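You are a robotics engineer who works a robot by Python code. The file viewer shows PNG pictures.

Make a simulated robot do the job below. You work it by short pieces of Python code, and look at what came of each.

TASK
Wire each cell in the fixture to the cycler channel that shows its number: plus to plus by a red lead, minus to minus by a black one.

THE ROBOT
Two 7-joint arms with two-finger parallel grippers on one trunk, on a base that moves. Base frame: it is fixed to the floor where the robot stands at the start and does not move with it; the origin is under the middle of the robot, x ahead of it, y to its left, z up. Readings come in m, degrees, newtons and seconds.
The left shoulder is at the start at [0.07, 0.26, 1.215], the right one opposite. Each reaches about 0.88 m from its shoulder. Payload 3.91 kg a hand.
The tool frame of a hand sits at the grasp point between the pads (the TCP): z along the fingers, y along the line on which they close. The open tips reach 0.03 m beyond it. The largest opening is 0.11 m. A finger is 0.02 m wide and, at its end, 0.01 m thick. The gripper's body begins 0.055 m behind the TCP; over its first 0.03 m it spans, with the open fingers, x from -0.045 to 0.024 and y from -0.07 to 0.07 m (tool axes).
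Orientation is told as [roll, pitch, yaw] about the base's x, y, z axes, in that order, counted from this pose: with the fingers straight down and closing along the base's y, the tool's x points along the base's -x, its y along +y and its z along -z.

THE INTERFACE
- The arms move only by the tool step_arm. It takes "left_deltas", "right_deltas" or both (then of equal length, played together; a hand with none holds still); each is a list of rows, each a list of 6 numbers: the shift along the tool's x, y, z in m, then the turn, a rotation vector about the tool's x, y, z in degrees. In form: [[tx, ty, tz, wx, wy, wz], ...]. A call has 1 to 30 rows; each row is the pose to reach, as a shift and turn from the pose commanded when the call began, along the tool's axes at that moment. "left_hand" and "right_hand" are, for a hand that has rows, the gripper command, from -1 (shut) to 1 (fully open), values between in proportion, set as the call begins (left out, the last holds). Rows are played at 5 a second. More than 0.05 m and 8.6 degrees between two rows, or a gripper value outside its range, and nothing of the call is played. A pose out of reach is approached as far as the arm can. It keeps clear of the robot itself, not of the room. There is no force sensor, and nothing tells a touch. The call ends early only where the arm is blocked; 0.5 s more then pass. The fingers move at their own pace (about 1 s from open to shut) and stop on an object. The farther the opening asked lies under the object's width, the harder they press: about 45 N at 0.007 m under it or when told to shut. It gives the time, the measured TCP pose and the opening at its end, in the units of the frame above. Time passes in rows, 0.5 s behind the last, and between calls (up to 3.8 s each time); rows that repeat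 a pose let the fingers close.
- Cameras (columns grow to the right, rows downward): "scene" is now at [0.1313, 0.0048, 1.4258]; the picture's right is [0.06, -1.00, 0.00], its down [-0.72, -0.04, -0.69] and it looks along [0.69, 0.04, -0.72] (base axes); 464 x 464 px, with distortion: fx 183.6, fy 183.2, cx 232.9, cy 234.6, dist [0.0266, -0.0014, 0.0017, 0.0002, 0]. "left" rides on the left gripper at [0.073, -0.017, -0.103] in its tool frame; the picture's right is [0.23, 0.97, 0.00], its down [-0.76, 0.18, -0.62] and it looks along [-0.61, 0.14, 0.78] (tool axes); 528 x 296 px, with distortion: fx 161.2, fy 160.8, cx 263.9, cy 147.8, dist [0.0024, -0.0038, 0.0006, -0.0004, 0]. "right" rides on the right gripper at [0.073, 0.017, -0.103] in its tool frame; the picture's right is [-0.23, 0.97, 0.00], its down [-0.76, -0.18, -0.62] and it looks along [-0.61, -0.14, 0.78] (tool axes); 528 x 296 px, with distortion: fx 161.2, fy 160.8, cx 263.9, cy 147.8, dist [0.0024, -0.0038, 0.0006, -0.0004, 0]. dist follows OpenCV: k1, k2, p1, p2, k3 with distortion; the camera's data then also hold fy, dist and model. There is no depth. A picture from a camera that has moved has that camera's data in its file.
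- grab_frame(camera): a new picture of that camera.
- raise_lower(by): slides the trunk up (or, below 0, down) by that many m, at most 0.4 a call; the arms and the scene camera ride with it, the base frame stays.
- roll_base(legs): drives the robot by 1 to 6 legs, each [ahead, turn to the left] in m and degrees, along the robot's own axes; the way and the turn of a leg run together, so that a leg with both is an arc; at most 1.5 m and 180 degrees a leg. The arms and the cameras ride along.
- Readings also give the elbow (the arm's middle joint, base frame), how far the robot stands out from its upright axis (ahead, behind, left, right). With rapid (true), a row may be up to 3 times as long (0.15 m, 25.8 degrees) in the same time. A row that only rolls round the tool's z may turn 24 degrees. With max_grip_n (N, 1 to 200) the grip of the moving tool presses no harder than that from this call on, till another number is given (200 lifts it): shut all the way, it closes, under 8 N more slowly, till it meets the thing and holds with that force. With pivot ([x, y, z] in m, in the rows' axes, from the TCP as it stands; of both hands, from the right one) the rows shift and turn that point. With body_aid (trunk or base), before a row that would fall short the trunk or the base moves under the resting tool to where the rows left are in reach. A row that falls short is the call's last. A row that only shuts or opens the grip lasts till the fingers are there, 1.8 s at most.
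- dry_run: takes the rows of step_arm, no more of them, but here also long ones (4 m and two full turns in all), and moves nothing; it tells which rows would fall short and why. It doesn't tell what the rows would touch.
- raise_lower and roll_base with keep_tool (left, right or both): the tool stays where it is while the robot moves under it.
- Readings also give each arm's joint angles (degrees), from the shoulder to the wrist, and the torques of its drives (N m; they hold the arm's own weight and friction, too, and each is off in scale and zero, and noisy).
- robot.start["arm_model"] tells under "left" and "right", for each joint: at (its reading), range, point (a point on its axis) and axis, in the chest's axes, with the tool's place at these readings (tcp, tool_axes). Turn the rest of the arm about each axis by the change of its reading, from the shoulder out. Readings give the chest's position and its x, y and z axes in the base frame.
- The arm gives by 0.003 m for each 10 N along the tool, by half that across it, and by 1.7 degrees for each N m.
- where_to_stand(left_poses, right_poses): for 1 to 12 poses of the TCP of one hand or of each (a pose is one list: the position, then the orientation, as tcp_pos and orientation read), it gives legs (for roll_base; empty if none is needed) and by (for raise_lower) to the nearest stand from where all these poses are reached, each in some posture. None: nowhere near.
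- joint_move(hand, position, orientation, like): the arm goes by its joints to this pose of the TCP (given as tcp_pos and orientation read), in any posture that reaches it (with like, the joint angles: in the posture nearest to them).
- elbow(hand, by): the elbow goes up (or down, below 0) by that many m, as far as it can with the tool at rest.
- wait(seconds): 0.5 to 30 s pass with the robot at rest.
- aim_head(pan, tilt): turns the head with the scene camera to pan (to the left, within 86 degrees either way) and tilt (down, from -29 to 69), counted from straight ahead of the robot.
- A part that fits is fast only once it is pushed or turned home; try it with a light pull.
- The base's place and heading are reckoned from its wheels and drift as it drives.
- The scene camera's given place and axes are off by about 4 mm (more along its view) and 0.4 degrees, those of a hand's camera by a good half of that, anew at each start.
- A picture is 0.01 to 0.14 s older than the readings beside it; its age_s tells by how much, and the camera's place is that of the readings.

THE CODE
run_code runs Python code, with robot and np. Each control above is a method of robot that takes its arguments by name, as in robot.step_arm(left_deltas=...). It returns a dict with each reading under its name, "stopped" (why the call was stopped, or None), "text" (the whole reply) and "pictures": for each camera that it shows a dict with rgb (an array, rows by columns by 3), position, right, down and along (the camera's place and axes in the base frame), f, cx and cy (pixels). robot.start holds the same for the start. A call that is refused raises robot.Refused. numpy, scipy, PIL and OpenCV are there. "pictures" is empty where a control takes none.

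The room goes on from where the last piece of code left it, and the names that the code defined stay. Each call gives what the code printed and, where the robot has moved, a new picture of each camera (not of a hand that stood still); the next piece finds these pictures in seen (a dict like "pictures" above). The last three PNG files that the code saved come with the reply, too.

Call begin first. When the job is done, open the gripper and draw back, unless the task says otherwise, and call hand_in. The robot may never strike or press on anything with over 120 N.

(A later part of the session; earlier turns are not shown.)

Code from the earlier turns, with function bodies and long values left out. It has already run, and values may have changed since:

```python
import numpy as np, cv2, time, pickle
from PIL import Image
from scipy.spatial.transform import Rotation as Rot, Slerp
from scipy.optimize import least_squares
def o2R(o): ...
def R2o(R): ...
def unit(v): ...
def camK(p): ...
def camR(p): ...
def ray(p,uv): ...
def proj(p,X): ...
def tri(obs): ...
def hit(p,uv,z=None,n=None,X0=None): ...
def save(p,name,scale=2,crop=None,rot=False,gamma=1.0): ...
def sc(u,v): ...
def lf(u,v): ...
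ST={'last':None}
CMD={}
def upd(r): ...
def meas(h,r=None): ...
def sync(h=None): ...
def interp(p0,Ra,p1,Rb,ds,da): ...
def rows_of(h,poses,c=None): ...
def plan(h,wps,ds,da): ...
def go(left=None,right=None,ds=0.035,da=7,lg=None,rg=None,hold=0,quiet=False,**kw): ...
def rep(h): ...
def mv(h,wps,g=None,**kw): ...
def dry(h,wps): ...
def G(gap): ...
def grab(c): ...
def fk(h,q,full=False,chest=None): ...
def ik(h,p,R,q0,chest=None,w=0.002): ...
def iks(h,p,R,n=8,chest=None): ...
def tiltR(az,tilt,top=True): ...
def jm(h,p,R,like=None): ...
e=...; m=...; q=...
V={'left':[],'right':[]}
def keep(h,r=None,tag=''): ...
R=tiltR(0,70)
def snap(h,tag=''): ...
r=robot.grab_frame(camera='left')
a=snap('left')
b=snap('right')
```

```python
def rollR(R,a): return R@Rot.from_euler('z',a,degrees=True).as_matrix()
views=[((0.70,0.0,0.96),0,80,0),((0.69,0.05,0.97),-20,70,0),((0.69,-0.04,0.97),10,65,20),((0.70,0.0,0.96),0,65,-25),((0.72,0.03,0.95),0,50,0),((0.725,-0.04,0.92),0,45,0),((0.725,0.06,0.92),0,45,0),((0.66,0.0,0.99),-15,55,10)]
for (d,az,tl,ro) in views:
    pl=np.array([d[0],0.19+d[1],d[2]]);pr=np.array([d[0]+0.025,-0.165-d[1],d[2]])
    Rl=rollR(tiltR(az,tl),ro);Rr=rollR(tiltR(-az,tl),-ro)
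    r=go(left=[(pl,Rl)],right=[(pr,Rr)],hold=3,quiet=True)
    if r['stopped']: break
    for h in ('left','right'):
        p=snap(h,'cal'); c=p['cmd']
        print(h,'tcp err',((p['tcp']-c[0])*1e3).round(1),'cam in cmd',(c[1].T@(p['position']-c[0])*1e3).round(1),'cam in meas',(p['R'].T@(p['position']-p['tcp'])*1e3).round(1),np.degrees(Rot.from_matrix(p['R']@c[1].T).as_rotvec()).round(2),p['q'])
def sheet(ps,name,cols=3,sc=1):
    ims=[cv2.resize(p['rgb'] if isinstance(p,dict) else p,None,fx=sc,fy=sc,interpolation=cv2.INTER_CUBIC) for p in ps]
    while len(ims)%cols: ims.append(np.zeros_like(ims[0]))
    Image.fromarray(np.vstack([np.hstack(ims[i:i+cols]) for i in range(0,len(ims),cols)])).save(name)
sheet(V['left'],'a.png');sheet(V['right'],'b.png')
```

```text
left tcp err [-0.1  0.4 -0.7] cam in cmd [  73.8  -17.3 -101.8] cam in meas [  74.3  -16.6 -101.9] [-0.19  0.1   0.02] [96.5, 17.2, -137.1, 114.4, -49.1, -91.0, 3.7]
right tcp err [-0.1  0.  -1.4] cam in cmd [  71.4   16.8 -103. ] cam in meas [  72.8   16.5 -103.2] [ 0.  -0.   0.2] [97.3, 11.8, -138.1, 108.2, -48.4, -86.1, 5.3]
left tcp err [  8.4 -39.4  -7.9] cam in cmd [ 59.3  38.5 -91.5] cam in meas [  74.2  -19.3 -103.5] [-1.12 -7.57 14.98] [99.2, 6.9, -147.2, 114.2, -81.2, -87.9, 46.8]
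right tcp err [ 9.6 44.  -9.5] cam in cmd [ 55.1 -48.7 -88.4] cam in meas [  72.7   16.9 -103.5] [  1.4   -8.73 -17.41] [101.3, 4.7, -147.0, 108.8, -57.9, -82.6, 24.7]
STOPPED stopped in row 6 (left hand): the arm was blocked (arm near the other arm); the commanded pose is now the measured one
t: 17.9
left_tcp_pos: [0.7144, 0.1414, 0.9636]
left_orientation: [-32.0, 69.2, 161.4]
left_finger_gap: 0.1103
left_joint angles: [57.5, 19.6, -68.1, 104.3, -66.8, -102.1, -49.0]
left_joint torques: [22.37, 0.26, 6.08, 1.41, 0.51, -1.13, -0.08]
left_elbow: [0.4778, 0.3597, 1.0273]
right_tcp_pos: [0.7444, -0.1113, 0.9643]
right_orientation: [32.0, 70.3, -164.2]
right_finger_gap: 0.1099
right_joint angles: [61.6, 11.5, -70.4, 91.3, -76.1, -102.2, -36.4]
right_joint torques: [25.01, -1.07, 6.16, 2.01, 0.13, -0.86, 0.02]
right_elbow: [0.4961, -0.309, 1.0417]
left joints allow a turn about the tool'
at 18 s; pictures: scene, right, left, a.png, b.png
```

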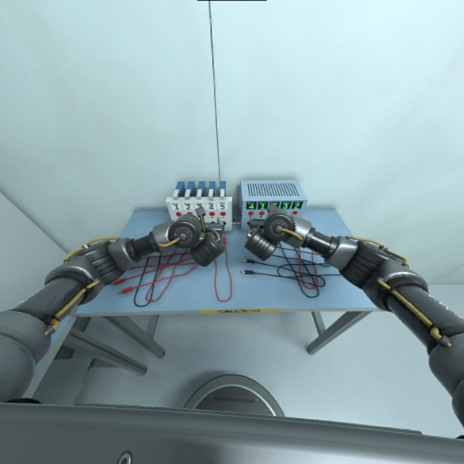

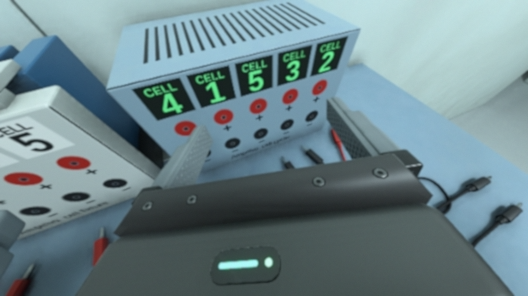

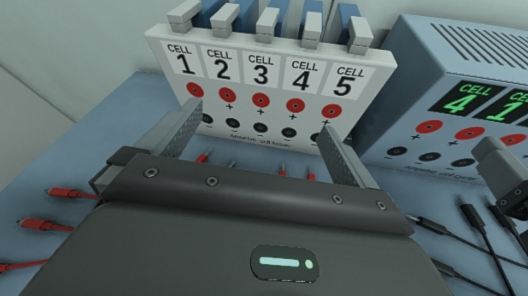

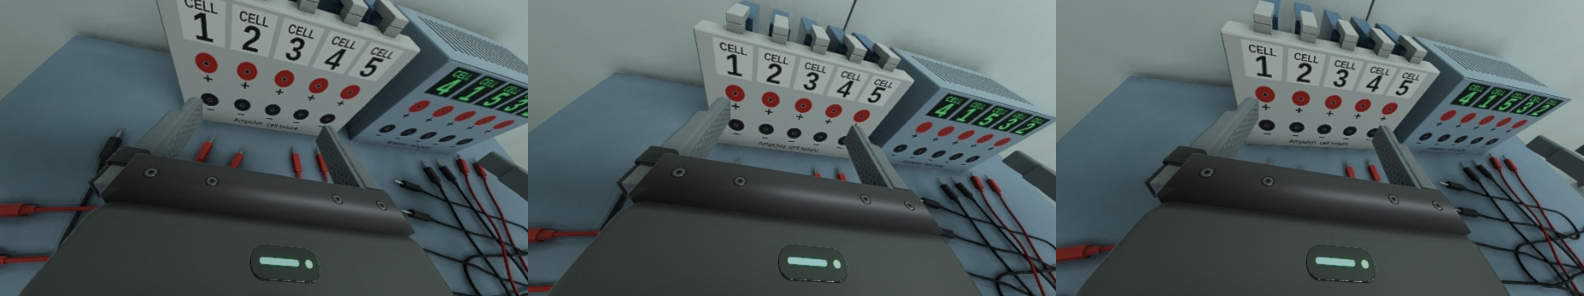

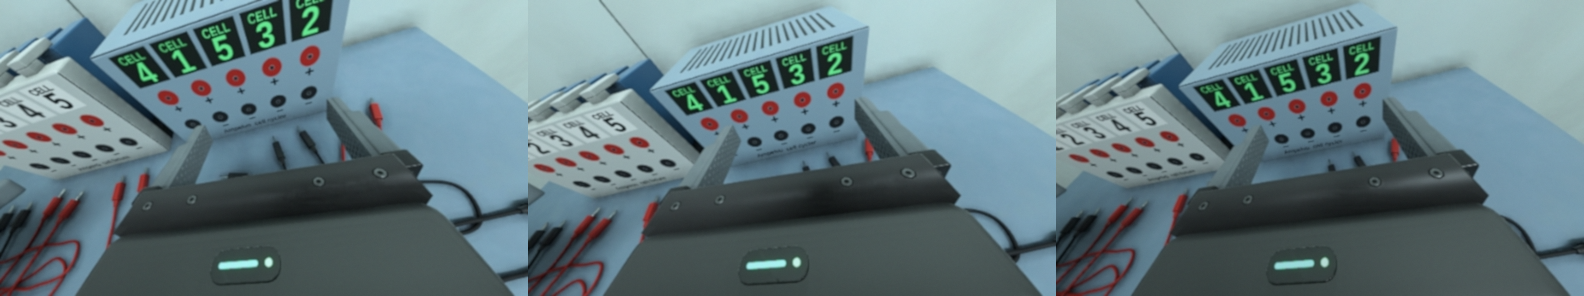

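```python
lib4=r'''
class Halt(Exception): pass
def go(left=None,right=None,ds=0.035,da=7,lg=None,rg=None,hold=0,quiet=False,check=True,soft=False,**kw):
    pl={h:plan(h,w,ds,da) for h,w in (('left',left),('right',right)) if w is not None}
    n=max(len(v) for v in pl.values())+hold
    for h in pl: pl[h]+=[pl[h][-1]]*(n-len(pl[h]))
    for i in range(0,n,30):
        a={h+'_deltas':rows_of(h,v[i:i+30]) for h,v in pl.items()}
        if check:
            t=robot.dry_run(**a)['text']
            if 'every row is in reach' not in t or 'short' in t: raise Halt('DRY: '+t)
        if lg is not None:a['left_hand']=lg
        if rg is not None:a['right_hand']=rg
        r=upd(robot.step_arm(**a,**kw))
        for h,v in pl.items(): CMD[h]=v[i:i+30][-1]
        if r['stopped'] or 'out of reach' in r['text']:
            for h in pl: rep(h); sync(h)
            msg=str(r['stopped'])+' | '+' '.join(l for l in r['text'].split('\n') if 'reach' in l or 'stopped' in l)
            if soft: print('STOP',msg); return r
            raise Halt(msg)
    if not quiet:
        for h in pl: rep(h)
    return r
'''
open('lib4.py','w').write(lib4); exec(lib4)
sync()
mv('right',[([0.70,-0.28,1.0],tiltR(0,55))])
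for (d,az,tl,ro) in views[1:]+[((0.72,-0.07,0.95),-10,55,0),((0.70,0.0,0.94),0,70,0)]:
    try:
        mv('left',[([d[0],0.19+d[1],d[2]],rollR(tiltR(az,tl),ro))],hold=3,quiet=True)
    except Halt as e: print(e); continue
    p=snap('left','cal'); c=p['cmd']
    print('tcp err',((p['tcp']-c[0])*1e3).round(1),'cam in cmd',(c[1].T@(p['position']-c[0])*1e3).round(1),'cam in meas',(p['R'].T@(p['position']-p['tcp'])*1e3).round(1),np.degrees(Rot.from_matrix(p['R']@c[1].T).as_rotvec()).round(2),p['q'])
sheet(V['left'],'a.png')
```

```text
Traceback (most recent call last):
  File "code9", line 28, in <module>
    mv('right',[([0.70,-0.28,1.0],tiltR(0,55))])
    ~~^^^^^^^^^^^^^^^^^^^^^^^^^^^^^^^^^^^^^^^^^^
Halt: DRY: right hand would fall short: row 6 (row 6: the arm would meet the robot's body; short by 0.012 m and 2.0 degrees; another posture of the arm reaches the last pose; with body_aid the robot looks for a place from which the rows are in reach)
at 18 s; pictures: scene
```

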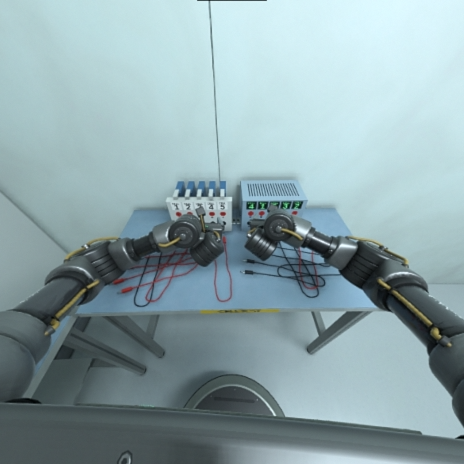

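```python
rep('left');rep('right')
for w in [[([0.72,-0.17,0.97],tiltR(0,55))],[([0.72,-0.17,0.97],tiltR(0,55)),([0.70,-0.28,1.0],tiltR(0,55))],[([0.72,-0.17,0.97],tiltR(0,45)),([0.72,-0.28,1.0],tiltR(0,45))]]:
    print(dry('right',w))
    print(robot.dry_run(right_deltas=rows_of('right',plan('right',w,0.035,7)))['text'])
print(robot.dry_run(right_deltas=rows_of('right',plan('right',w,0.035,7))))
```

```text
left [0.7144 0.1414 0.9636] [-32.   69.2 161.4] gap 0.1103 err mm [0. 0. 0.] [0. 0. 0.] q [57.5, 19.6, -68.1, 104.3, -66.8, -102.1, -49.0]
right [ 0.7444 -0.1113  0.9643] [  32.    70.3 -164.2] gap 0.1099 err mm [0. 0. 0.] [0. 0. 0.] q [61.6, 11.5, -70.4, 91.3, -76.1, -102.2, -36.4]
every row is in reach
every row is in reach
every row is in reach
right hand would fall short: row 8 (row 8: the arm would meet the robot's body; short by 0.01 m and 0.0 degrees; another posture of the arm reaches the last pose; with body_aid the robot looks for a place from which the rows are in reach)
every row is in reach
every row is in reach
{'stopped': None, 'text': 'every row is in reach', 'every row is in reach': '', 'pictures': {}}
at 18 s; pictures: scene
```

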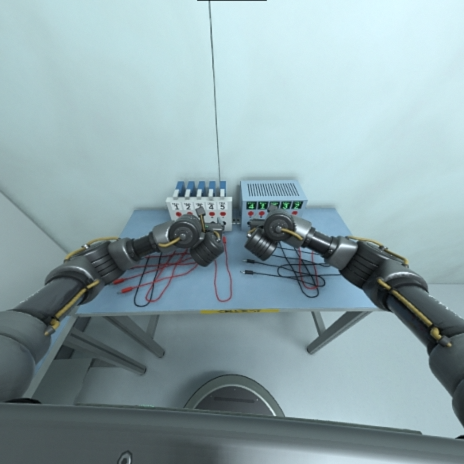

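```python
mv('right',[([0.72,-0.17,0.97],tiltR(0,45)),([0.72,-0.28,1.0],tiltR(0,45))])
def calview(h,p,R):
    try:
        mv(h,[(p,R)],hold=3,quiet=True)
    except Halt as e: print(e); return
    p=snap(h,'cal'); c=p['cmd']
    print('tcp err',((p['tcp']-c[0])*1e3).round(1),'cam in cmd',(c[1].T@(p['position']-c[0])*1e3).round(1),'cam in meas',(p['R'].T@(p['position']-p['tcp'])*1e3).round(1),np.degrees(Rot.from_matrix(p['R']@c[1].T).as_rotvec()).round(2),p['q'])
for (d,az,tl,ro) in views[2:]+[((0.72,-0.07,0.95),-10,55,0),((0.70,0.0,0.94),0,70,0)]:
    calview('left',[d[0],0.19+d[1],d[2]],rollR(tiltR(az,tl),ro))
sheet(V['left'],'a.png')
```

```text
right [ 0.7212 -0.281   1.0001] [  -0.2   44.9 -179.9] gap 0.1099 err mm [ 1.2 -1.   0.1] [0.1 0.1 0.2] q [37.3, -15.6, 31.3, 111.7, -51.4, -101.3, -162.8]
tcp err [ 0.9 -0.7  0.9] cam in cmd [  74.6  -17.4 -102.4] cam in meas [  73.4  -17.8 -102.6] [-0.13 -0.16  0.29] [45.0, 19.8, -47.4, 113.8, -66.2, -98.3, -78.7]
tcp err [1.7 0.9 1.4] cam in cmd [  75.8  -17.5 -101.8] cam in meas [  74.2  -17.6 -102.3] [ 0.05 -0.21  0.21] [80.7, 37.3, -103.1, 117.4, -32.7, -76.2, -22.6]
tcp err [1.7 0.6 0.9] cam in cmd [  74.3  -19.7 -102.2] cam in meas [  73.   -18.7 -102.7] [-0.19 -0.2   0.07] [83.0, 37.6, -94.5, 109.6, -59.1, -54.4, -32.0]
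tcp err [ 1.5 -0.2  0.6] cam in cmd [  76.1  -17.5 -102.5] cam in meas [  74.6  -17.8 -103.2] [ 0.07 -0.   -0.13] [81.7, 24.9, -94.8, 100.5, -66.4, -51.8, -23.8]
tcp err [ 0.3 -1.4  0.9] cam in cmd [  75.   -15.6 -101.3] cam in meas [  74.1  -17.1 -100.8] [ 0.07 -0.   -0.13] [80.8, 40.6, -95.1, 105.2, -53.5, -48.3, -40.3]
tcp err [0.8 0.6 1.7] cam in cmd [  76.   -17.8 -102.4] cam in meas [  74.3  -16.8 -102. ] [ 0.08  0.04 -0.05] [85.3, 43.9, -95.5, 126.1, -50.6, -55.6, -53.2]
tcp err [ 0.3 -0.3 -0.2] cam in cmd [  74.3  -17.5 -103.4] cam in meas [  74.2  -17.1 -104. ] [-0.21  0.14 -0.13] [80.6, 28.8, -94.9, 108.1, -48.7, -59.0, -43.1]
tcp err [-0.7 -0.6  2.8] cam in cmd [  76.3  -17.2 -103. ] cam in meas [  73.9  -17.7 -101.4] [ 0.  -0.  -0.1] [96.8, 25.6, -142.1, 116.0, 8.4, -79.5, -52.8]
at 33 s; pictures: scene, right, left, a.png
```

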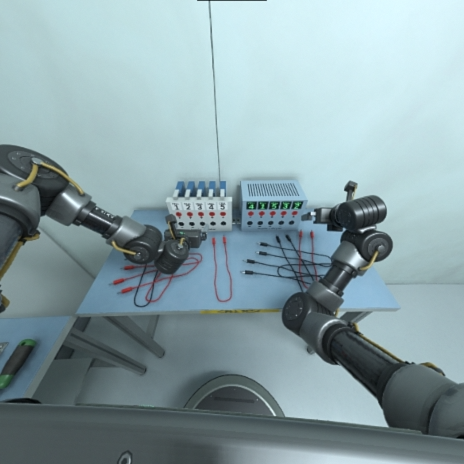

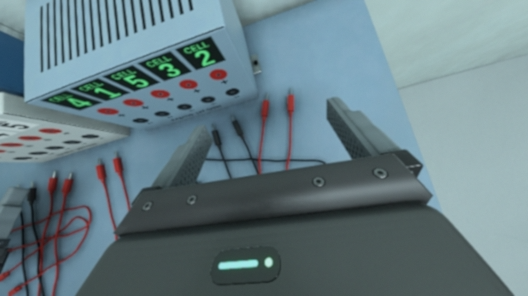

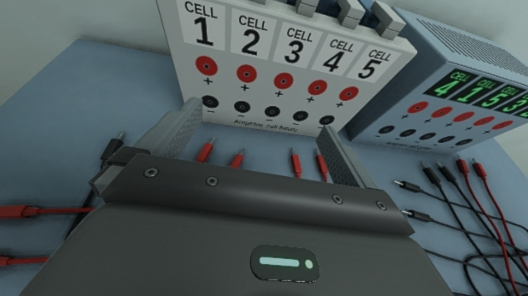

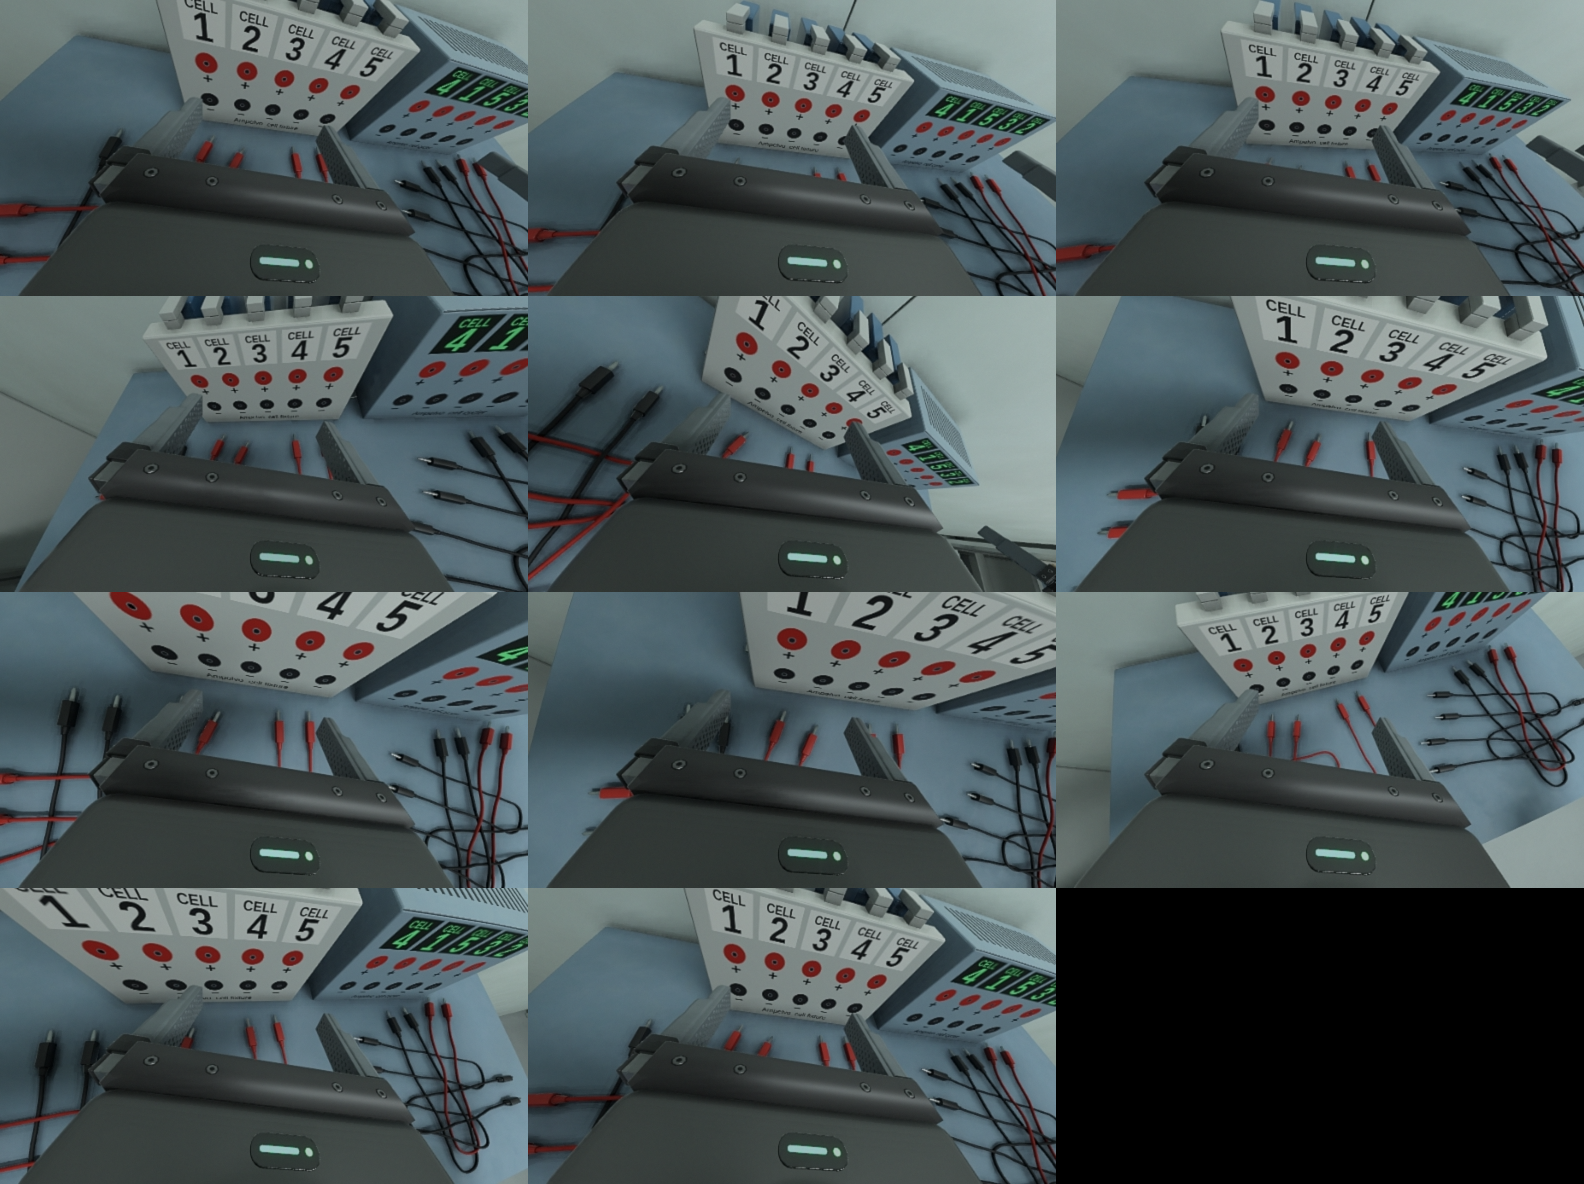

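```python
print(ST['last']['right_elbow'],ST['last']['left_elbow'])
r=upd(robot.raise_lower(by=0.11)); sync(); print(r['stopped'])
r=upd(robot.elbow(hand='right',by=0.3)); sync(); print(r['text'])
```

```text
[0.4051, -0.1765, 0.9319] [0.5092, 0.4068, 1.2318]
None
t: 35.3
left_tcp_pos: [0.7007, 0.1907, 1.0524]
left_orientation: [0.0, 69.9, 179.9]
left_finger_gap: 0.1103
left_joint angles: [96.3, 25.8, -142.7, 115.9, 13.0, -79.4, -57.0]
left_joint torques: [21.96, -0.36, 5.43, -1.29, 1.04, -1.01, -0.17]
left_elbow: [0.5112, 0.4079, 1.3391]
right_tcp_pos: [0.721, -0.2812, 1.1101]
right_orientation: [-0.1, 45.1, -179.9]
right_finger_gap: 0.1099
right_joint angles: [36.9, -15.0, 30.2, 111.7, -50.3, -101.0, -162.7]
right_joint torques: [21.01, -1.47, -4.08, 3.61, 0.06, 0.71, -0.07]
right_elbow: [0.404, -0.1775, 1.0438]
right hand out of reach, approached as far as the arm can: row 1
trunk travel left (down, up): [-0.833, 0.107]
robot x, y, heading: [0.0891, -0.0004, -0.1]
stands out: [0.659, 0.284, 0.486, 0.352]
chest position: [0.0903, -0.0016, 1.3229]
chest axes: [[1.0, -0.0006, -0.0002], [0.0006, 1.0, 0.0004], [0.0002, -0.0004, 1.0]]
head pan, tilt: [3.2, 46.2]
at 35 s; pictures: scene, right, left
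```

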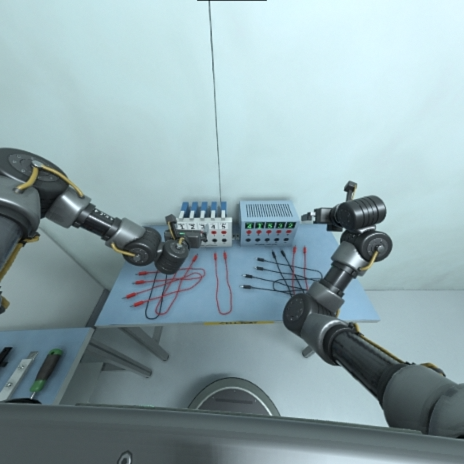

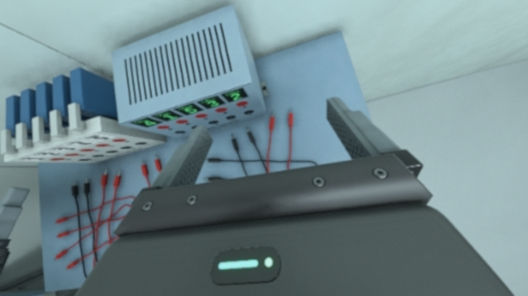

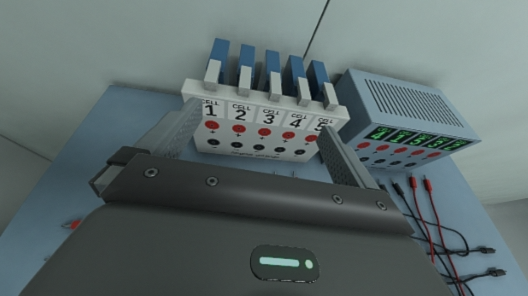

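```python
mv('left',[([0.68,0.30,1.05],tiltR(0,45))])
QN=[75,35,-90,100,-55,-48,-35]
mv('right',[([0.68,-0.26,1.13],tiltR(0,45))])
q,e,m=ik('right',np.array([0.68,-0.24,1.13]),tiltR(0,45),QN); print(q,e,m)
r=jm('right',[0.68,-0.24,1.13],tiltR(0,45),q); print(r['right_elbow'],r['left_elbow'])
```

```text
left [0.6785 0.2986 1.049 ] [   0.3   45.2 -179.9] gap 0.1103 err mm [-1.5 -1.4 -1. ] [-0.2 -0.2 -0.1] q [83.3, 51.0, -96.2, 116.9, -55.3, -48.1, -38.0]
Traceback (most recent call last):
  File "code13", line 4, in <module>
    mv('right',[([0.68,-0.26,1.13],tiltR(0,45))])
    ~~^^^^^^^^^^^^^^^^^^^^^^^^^^^^^^^^^^^^^^^^^^^
Halt: DRY: right hand would fall short: row 2 (row 2: the arm would meet the robot's body; short by 0.006 m and 0.0 degrees; another posture of the arm reaches the last pose; with body_aid the robot looks for a place from which the rows are in reach)
at 37 s; pictures: scene, left
```

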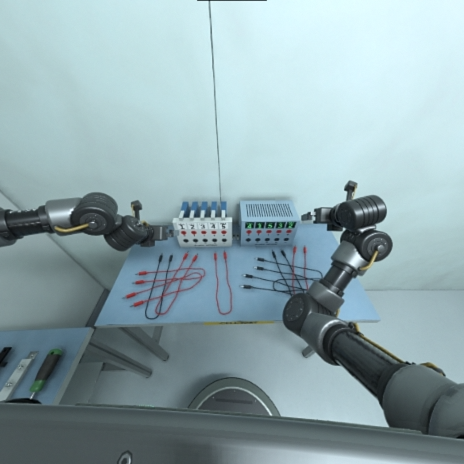

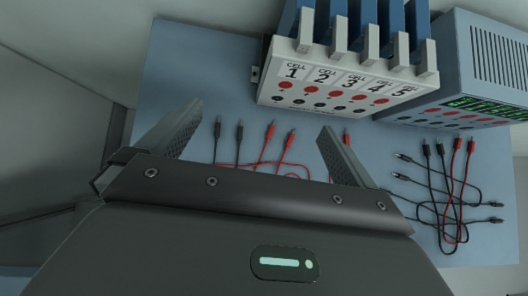

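```python
tp=np.array([0.68,-0.26,1.16])
q,e,m=ik('right',tp,tiltR(0,45),QN); print(q,e,m)
q0=np.array(ST['last']['right_joint angles'])
for t in np.linspace(0,1,9):
    p,R,pts=fk('right',q0+(q-q0)*t,True); print(p,pts[3],pts[5])
```

```text
[ 113.1646   39.312  -114.9187  121.9633  -64.0771  -34.3594  -11.6509] 2.0228975570291715e-05 19.922930769140308
[ 0.7208 -0.2808  1.1106] [ 0.4045 -0.1785  1.0447] [ 0.5866 -0.2813  1.2451]
[ 0.7605 -0.2186  1.2682] [ 0.454  -0.2138  1.0873] [ 0.586  -0.2223  1.3433]
[ 0.7493 -0.133   1.3788] [ 0.4916 -0.2488  1.1379] [ 0.5627 -0.1609  1.4013]
[ 0.7161 -0.0494  1.4228] [ 0.5164 -0.2843  1.193 ] [ 0.5363 -0.1107  1.4183]
[0.6885 0.006  1.4045] [ 0.5283 -0.3208  1.2493] [ 0.5208 -0.0833  1.4039]
[0.6807 0.0133 1.3455] [ 0.5271 -0.3589  1.3043] [ 0.5208 -0.0857  1.373 ]
[ 0.6889 -0.0353  1.2731] [ 0.5134 -0.3985  1.3551] [ 0.532  -0.1194  1.3396]
[ 0.6956 -0.133   1.2084] [ 0.4876 -0.4391  1.3991] [ 0.5441 -0.1805  1.3128]
[ 0.68 -0.26  1.16] [ 0.4513 -0.4796  1.4337] [ 0.5457 -0.2599  1.2944]
at 37 s; pictures: none, as the robot has not moved
```

```python
r=jm('right',tp,tiltR(0,45),q); print(r['right_elbow'],r['left_elbow'])
mv('right',[([0.70,-0.20,1.02],tiltR(0,50))])
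for (d,az,tl,ro) in views[2:]+[((0.72,-0.07,0.95),-10,55,0),((0.70,0.0,0.94),0,70,0)]:
    calview('right',[d[0]+0.025,-0.165-d[1],d[2]],rollR(tiltR(-az,tl),-ro)); print(ST['last']['right_elbow'])
sheet(V['right'],'a.png')
```

```text
right [ 0.6795 -0.2594  1.1592] [  -0.2   45.2 -180. ] gap 0.1099 err mm [-0.5  0.6 -0.8] [ 0.1 -0.2  0.1] q [114.3, 39.4, -116.5, 122.1, -62.5, -34.0, -12.1]
[0.4476, -0.48, 1.4347] [0.4215, 0.5372, 1.2867]
right [ 0.7011 -0.198   1.019 ] [ -0.1  49.8 179.9] gap 0.1099 err mm [ 1.1  2.  -1. ] [ 0.1  0.2 -0. ] q [94.3, 27.9, -120.9, 110.8, -48.5, -55.0, -17.0]
tcp err [-1.  -0.7  0.6] cam in cmd [  72.    17.1 -105.1] cam in meas [  72.3   16.2 -103.9] [ 0.04 -0.1  -0.07] [79.9, 6.2, -118.3, 91.0, -77.7, -74.9, -1.6]
[0.5317, -0.2752, 1.2399]
tcp err [0.  1.  0.4] cam in cmd [  73.    16.  -102.4] cam in meas [  73.4   17.1 -102. ] [ 0.03 -0.14 -0.11] [92.0, 12.1, -144.7, 100.5, -19.1, -70.9, 6.6]
[0.5315, -0.3222, 1.3054]
tcp err [-0.9 -0.6 -0.7] cam in cmd [  73.2   16.2 -102.1] cam in meas [  74.5   15.7 -101.7] [-0.  -0.1 -0.1] [92.3, 20.0, -135.9, 95.7, -25.9, -49.3, -25.0]
[0.5249, -0.3683, 1.3094]
tcp err [-0.3  1.  -0.2] cam in cmd [  72.9   16.  -102.3] cam in meas [  73.3   16.5 -102.3] [ 0.21 -0.    0.01] [83.5, 13.6, -121.9, 84.8, -37.9, -45.4, -26.1]
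[0.5317, -0.3258, 1.2571]
tcp err [-1.9  1.5 -1.6] cam in cmd [  71.6   15.4 -102. ] cam in meas [  74.1   16.6 -101.8] [ 0.14 -0.   -0.06] [85.0, 28.1, -124.2, 91.5, -27.0, -43.7, -38.8]
[0.5046, -0.416, 1.2617]
tcp err [-0.5  0.6 -1.8] cam in cmd [  71.9   15.5 -102.2] cam in meas [  73.4   16.4 -102.9] [ 0.13  0.05 -0.3 ] [85.4, 35.1, -122.7, 113.0, -8.0, -57.0, -73.7]
[0.4817, -0.4539, 1.2727]
tcp err [-1.1 -1.   0.2] cam in cmd [  72.3   18.5 -103. ] cam in meas [  72.6   17.9 -102. ] [-0.13  0.08  0.14] [76.4, 21.7, -112.0, 92.9, -17.1, -56.0, -59.3]
[0.5084, -0.3744, 1.2173]
tcp err [ 0.1 -2.1 -0.6] cam in cmd [  73.3   17.4 -102. ] cam in meas [  73.9   15.4 -102.3] [ 0.03 -0.   -0.11] [82.0, 17.5, -145.6, 96.1, 27.5, -74.5, -64.1]
[0.5222, -0.3581, 1.2426]
at 55 s; pictures: scene, right, a.png
```

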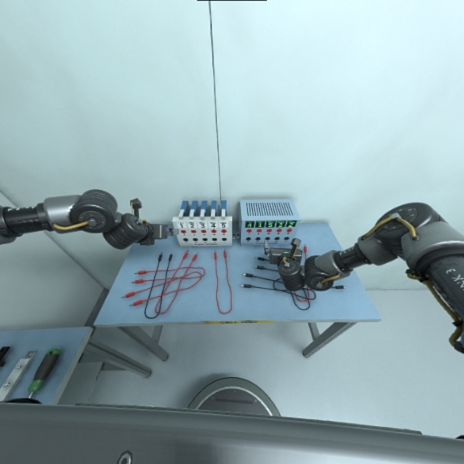

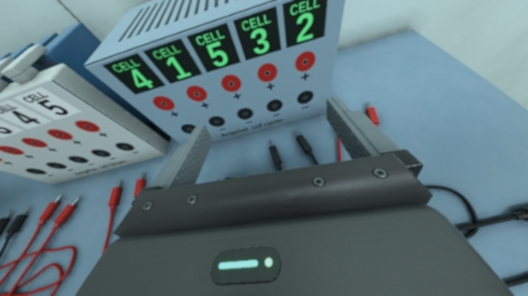

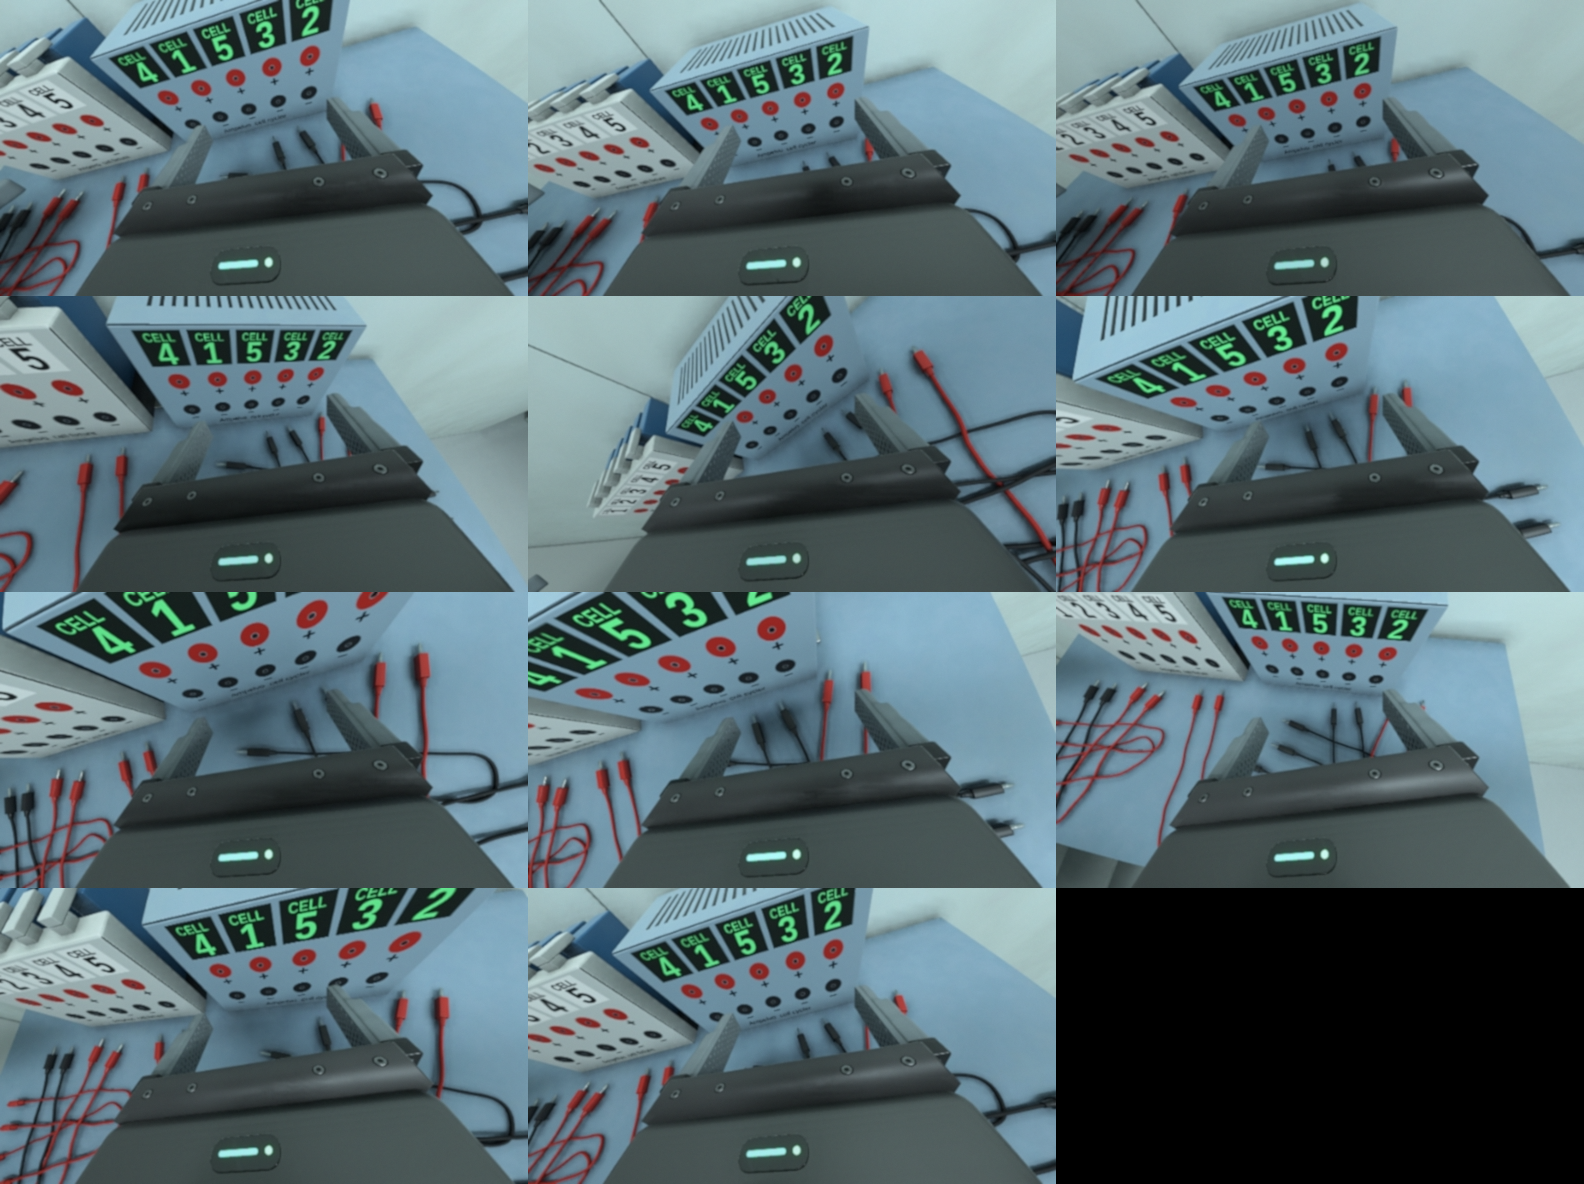

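```python
lib5=r'''
from scipy.ndimage import map_coordinates, gaussian_filter
def samp(p,X):
    uv=proj(p,X.reshape(-1,3)); im=p['rgb'].astype(np.float32)
    o=np.stack([map_coordinates(im[...,c],[uv[:,1],uv[:,0]],order=1,cval=np.nan) for c in range(3)],-1)
    return o.reshape(X.shape[:-1]+(3,))
def pan_axes(a):
    yaw=np.radians(a[3]); n=np.array([np.cos(yaw),np.sin(yaw),0]); u=np.array([np.sin(yaw),-np.cos(yaw),0])
    return n,u,np.array([0,0,1.])
def sock(a,i,row):
    n,u,w=pan_axes(a); return np.array(a[:3])+u*a[4]*(i-2)+w*a[5]*row
def finger_mask(p,uv):
    # True where the gripper body hides the picture
    return False
def find_disc(p,C,u,w,row,rad=0.012,search=0.006):
    c=C.copy()
    ang=np.linspace(0,2*np.pi,48,endpoint=False); D=np.cos(ang)[:,None]*u+np.sin(ang)[:,None]*w
    if search>0:
        g=np.arange(-0.026,0.0261,0.001); X=c+g[None,:,None]*u+g[:,None,None]*w
        im=samp(p,X)
        if np.isnan(im[10:-10,10:-10]).any(): return None
        f=np.nan_to_num(im[...,1],nan=np.nanmean(im[...,1])).astype(np.float32)
        gg=np.arange(-0.016,0.0161,0.001); T=(np.hypot(gg[None],gg[:,None])>rad).astype(np.float32)
        m=cv2.matchTemplate(f,T,cv2.TM_CCOEFF_NORMED); j,i=np.unravel_index(m.argmax(),m.shape)
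        if m.max()<0.6: return None
        c=c+(i-10)*0.001*u+(j-10)*0.001*w
    rs=np.arange(0.006,0.0185,0.00025)
    for it in range(3):
        X=c+D[:,None,:]*rs[None,:,None]; im=samp(p,X)
        if np.isnan(im).mean()>0.15: return None
        f=(im[...,1]/255.)**1.0
        lo=np.nanmedian(f[:,(rs>0.0065)&(rs<0.0085)]); hi=np.nanmedian(f[:,(rs>0.016)])
        if hi-lo<0.08: return None
        pts=[]
        for k in range(len(ang)):
            pr=(f[k]-lo)/(hi-lo)
            if np.isnan(pr).any() or pr[:8].mean()>0.3 or abs(pr[-14:].max()-1)>0.25: continue
            j=np.argmax(pr>0.5)
            if j==0: continue
            r=rs[j-1]+0.00025*(0.5-pr[j-1])/(pr[j]-pr[j-1]); pts.append((r*np.cos(ang[k]),r*np.sin(ang[k])))
        if len(pts)<30: return None
        pts=np.array(pts)*1e3
        so=least_squares(lambda x:np.hypot(pts[:,0]-x[0],pts[:,1]-x[1])-x[2],[0,0,rad*1e3],loss='soft_l1',f_scale=0.2)
        c=c+so.x[0]*1e-3*u+so.x[1]*1e-3*w
    return c,so.x[2],float(np.sqrt(np.mean(so.fun**2))),len(pts)
HE={'left':np.zeros(6),'right':np.zeros(6)}
def corr(p,e):
    """camera moved by e (mm, degrees; in its own axes)"""
    q=dict(p); Rc=camR(p); U,_,Vt=np.linalg.svd(Rc); Rc=U@Vt
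    q['position']=np.array(p['position'])+Rc.T@e[:3]*1e-3
    Rn=(Rc.T@Rot.from_rotvec(np.radians(e[3:])).as_matrix()).T
    q['right'],q['down'],q['along']=Rn
    return q
def detect(p,names=('F','C'),maxd=0.33,search=0.006):
    out=[]
    for nm in names:
        a=PAN[nm]; n,u,w=pan_axes(a)
        for row in (0,1):
            for i in range(5):
                C=sock(a,i,row); d=C-p['position']
                if np.linalg.norm(d)>maxd or unit(d)@n<0.3 or d@p['along']<0.03: continue
                uv=proj(p,C)
                if not(5<uv[0]<523 and 5<uv[1]<200): continue
                f=find_disc(p,C,u,w,row,search=search)
                if f and abs(f[1]-12)<1.0 and f[2]<0.5: out.append((nm,i,row,proj(p,f[0]),f[1],f[2],f[0]-C))
    return out
'''
open('lib5.py','w').write(lib5); exec(lib5)
def px(u,v,x0,y0,s): return np.array([x0+(u+.5)/s-.5,y0+(v+.5)/s-.5])
L=[[(298,497),(461,524),(613,549),(755,573),(888,595)],[(282,316),(485,357),(672,395),(842,429),(1000,461)]]
Rr=[[(413,620),(552,584),(694,546),(841,506),(994,464)],[(291,489),(456,441),(628,390),(809,338),(999,282)]]
PAN={}
for nm,p,pts,x0,y in (('F',V['left'][0],L,150,0.17),('C',V['right'][0],Rr,110,-0.14)):
    so=least_squares(lambda a:np.concatenate([proj(p,sock(np.r_[a,0.045,0.055],i,r))-px(*pts[r][i],x0,0,5) for r in (0,1) for i in range(5)]),[0.8,y,0.885,0],x_scale=[.01,.01,.01,1])
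    PAN[nm]=np.r_[so.x,0.045,0.055]; print(nm,so.x,np.abs(so.fun).max())
for h in V:
    for p in V[h]:
        p['det']=detect(p); d=p['det']
        print(h,len(d),np.mean([x[4] for x in d]).round(2) if d else 0,np.mean([x[5] for x in d]).round(2) if d else 0,(np.mean([x[6] for x in d],0)*1e3).round(1) if d else 0)
```

```text
F [0.8045 0.172  0.8734 4.2793] 0.5530576906700588
C [ 0.8258 -0.1303  0.8726  4.0569] 0.8239786183774527
left 10 11.6 0.11 [ 0.  -0.  -0.1]
left 9 11.59 0.12 [ 0.1 -1.1  0.1]
left 9 11.63 0.12 [-0.   0.5  0. ]
left 13 11.55 0.13 [-0.1  0.9  0.7]
left 9 11.51 0.14 [-0.1  1.4  1.5]
left 10 11.45 0.15 [-0.1  1.9  1.5]
left 11 11.33 0.11 [-0.1  1.9  3.9]
left 10 11.35 0.16 [-0.1  1.8  2.9]
left 10 11.45 0.14 [ 0.  -0.6  2.4]
left 13 11.59 0.14 [ 0.  -0.   0.7]
left 10 11.6 0.13 [ 0.1 -0.7 -0.4]
right 10 11.32 0.08 [ 0.1 -0.8 -0.3]
right 9 11.29 0.09 [-0.   0.4  0.2]
right 9 11.29 0.09 [ 0.  -0.4  1. ]
right 12 11.31 0.13 [-0.1  0.9  1.3]
right 9 11.21 0.08 [ 0.1 -1.9  2. ]
right 3 11.04 0.07 [ 0.1 -1.5  5.2]
right 9 11.16 0.13 [ 0.2 -2.9  3.3]
right 10 11.15 0.11 [ 0.2 -3.2  2.6]
right 10 11.18 0.13 [-0.1  0.9  2.2]
right 13 11.2 0.14 [ 0.1 -1.9  1.7]
right 10 11.28 0.09 [ 0.1 -0.9  1.4]
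at 55 s; pictures: none, as the robot has not moved
```

```python
def bundle(views,verbose=True):
    N=len(views)
    def unpack(x): return {'F':x[0:6]*[1e-3,1e-3,1e-3,1,1e-3,1e-3],'C':x[6:12]*[1e-3,1e-3,1e-3,1,1e-3,1e-3]},{'left':x[12:18],'right':x[18:24]},x[24:].reshape(N,6)
    def f(x):
        pan,he,dv=unpack(x);res=[]
        for k,(h,p) in enumerate(views):
            q=corr(p,he[h]+dv[k])
            X=np.array([sock(pan[d[0]],d[1],d[2]) for d in p['det']]);uv=np.array([d[3] for d in p['det']])
            res.append(((proj(q,X)-uv)/0.12).ravel())
        res.append((dv/[.6,.6,.6,.12,.12,.12]).ravel())
        for h in he: res.append(he[h]/[2,2,2.5,.3,.3,.3])
        return np.concatenate(res)
    sc=[1e3,1e3,1e3,1,1e3,1e3]
    x0=np.r_[PAN['F']*sc,PAN['C']*sc,HE['left'],HE['right'],np.zeros(6*N)]
    so=least_squares(f,x0,loss='soft_l1',f_scale=2,max_nfev=25)
    pan,he,dv=unpack(so.x)
    sd=np.sqrt(np.diag(np.linalg.inv(so.jac.T@so.jac)))
    if verbose:
        print(pan,he);print('sd',sd[:24].round(2));print('dv rms',dv.std(0));n=sum(2*len(p['det']) for h,p in views);print('px rms',np.sqrt(np.mean(so.fun[:n]**2))*0.12)
    return pan,he,dv
vs=[(h,p) for h in V for p in V[h] if len(p.get('det',[]))>=3]
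PAN,HE,dv=bundle(vs)
for h,p in vs: p['det']=detect(corr(p,HE[h]))
PAN,HE,dv=bundle(vs)
print(dv.round(2))
```

```text
{'F': array([0.807 , 0.1709, 0.8689, 4.2405, 0.046 , 0.0551]), 'C': array([ 0.829 , -0.1287,  0.8691,  4.2236,  0.0461,  0.0551])} {'left': array([-0.9829,  0.7579,  0.7206, -0.1846,  0.0981,  0.1491]), 'right': array([-0.4068,  0.6964,  0.3963, -0.1592,  0.0728, -0.0805])}
sd [0.74 0.84 0.65 0.1  0.13 0.17 0.76 0.83 0.64 0.09 0.13 0.16 0.84 0.67 0.78 0.07 0.05 0.09 0.85 0.69 0.77 0.07 0.06 0.09]
dv rms [0.4483 0.5021 0.426  0.0495 0.044  0.0471]
px rms 0.03330865768986956
{'F': array([0.807 , 0.1709, 0.869 , 4.2501, 0.046 , 0.0551]), 'C': array([ 0.829 , -0.1287,  0.869 ,  4.2208,  0.0461,  0.0551])} {'left': array([-0.9889,  0.7876,  0.7812, -0.1798,  0.0948,  0.1418]), 'right': array([-0.3977,  0.7012,  0.3182, -0.1709,  0.0714, -0.0796])}
sd [0.74 0.84 0.64 0.09 0.13 0.16 0.76 0.83 0.64 0.09 0.13 0.16 0.84 0.67 0.77 0.07 0.05 0.09 0.85 0.69 0.77 0.07 0.06 0.09]
dv rms [0.4597 0.5174 0.4301 0.049  0.0437 0.0473]
px rms 0.033669990618829145
[[ 0.28 -0.01 -0.27 -0.01  0.02 -0.01]
 [-0.46  0.13 -0.45 -0.03 -0.07  0.06]
 [ 0.4  -0.07  0.8  -0.01  0.05  0.  ]
 [ 0.54 -0.46  0.17 -0.02  0.07  0.03]
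 [-0.23  0.67 -0.03 -0.04 -0.02 -0.09]
 [ 0.87 -0.46  0.03  0.04  0.03  0.08]
 [ 0.03  0.63  0.14 -0.04 -0.04 -0.  ]
 [-0.57  0.04  0.05  0.02 -0.09 -0.06]
 [ 0.06  0.35 -0.11 -0.08  0.05 -0.01]
 [-0.83 -0.71  0.13  0.07  0.05 -0.05]
 [-0.18 -0.03 -0.33  0.06 -0.04  0.08]
 [-0.14 -0.31 -0.43  0.06 -0.04  0.06]
 [ 0.1  -0.4   0.07  0.04  0.01  0.01]
 [-0.2   0.02  0.33 -0.02 -0.02 -0.01]
 [-0.3  -0.77  1.28  0.03  0.05  0.03]
 [ 0.13  0.58  0.05 -0.07  0.02 -0.05]
 [ 0.64  1.58 -0.37 -0.1   0.02  0.03]
 [-0.47 -0.19  0.5  -0.06 -0.03 -0.04]
 [ 0.29  0.07 -0.73  0.04  0.    0.  ]
 [ 0.27 -0.05 -0.32  0.01  0.05  0.01]
 [-0.93 -0.33  0.05  0.07 -0.01 -0.08]
 [ 0.46  0.4  -0.12 -0.04 -0.05  0.02]]
at 55 s; pictures: none, as the robot has not moved
```

```python
def cam(p,h): return corr(p,HE[h])
def look(h,tag=''):
    p=snap(h,tag); return cam(p,h)
def ortho(p,c,z,half=(0.05,0.05),res=0.00025,az=0):
    # top view: picture up = azimuth az, right = to the right of it
    a=np.radians(az);f=np.array([np.cos(a),np.sin(a),0]);rt=np.array([np.sin(a),-np.cos(a),0])
    gu=np.arange(-half[0],half[0],res);gv=np.arange(-half[1],half[1],res)
    X=np.array([c[0],c[1],z])+gu[None,:,None]*rt-gv[:,None,None]*f
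    uv=proj(p,X.reshape(-1,3)).reshape(len(gv),len(gu),2).astype(np.float32)
    uv[((X-p['position'])@p['along'])<0.01]=-10
    return cv2.remap(p['rgb'],uv[...,0],uv[...,1],cv2.INTER_CUBIC),X
mv('right',[([0.70,-0.26,1.02],tiltR(0,45))])
mv('left',[([0.68,0.35,0.90],tiltR(0,45))],hold=2); a=look('left')
mv('left',[([0.66,0.36,0.89],tiltR(0,65))],hold=2); b=look('left')
mv('left',[([0.69,0.40,0.89],tiltR(-25,50))],hold=2); c=look('left')
save(a,'a.png',6,(150,20,370,180),gamma=0.7);save(b,'b.png',6,(150,20,370,180),gamma=0.7);save(c,'c.png',6,(150,20,370,180),gamma=0.7)
```

```text
right [ 0.7005 -0.261   1.0195] [   0.2   45.  -179.9] gap 0.1099 err mm [ 0.5 -1.  -0.5] [-0.1 -0.  -0. ] q [79.8, 43.5, -94.2, 110.7, -56.1, -50.6, -37.5]
left [0.6795 0.3488 0.899 ] [   0.2   45.1 -179.9] gap 0.1103 err mm [-0.5 -1.2 -1. ] [-0.1 -0.1 -0. ] q [65.6, 54.3, -103.6, 101.9, -13.0, -44.7, -72.6]
left [0.6595 0.3589 0.8894] [  0.   64.9 180.1] gap 0.1103 err mm [-0.5 -1.1 -0.6] [-0.   0.1  0.1] q [52.8, 53.2, -113.3, 99.6, 43.5, -43.2, -107.1]
left [0.6893 0.3987 0.8912] [  0.1  50.  155. ] gap 0.1103 err mm [-0.7 -1.3  1.2] [-0.1  0.  -0.1] q [68.6, 59.4, -114.8, 88.6, 4.3, -8.3, -95.6]
at 61 s; pictures: scene, right, left, a.png, b.png, c.png
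```

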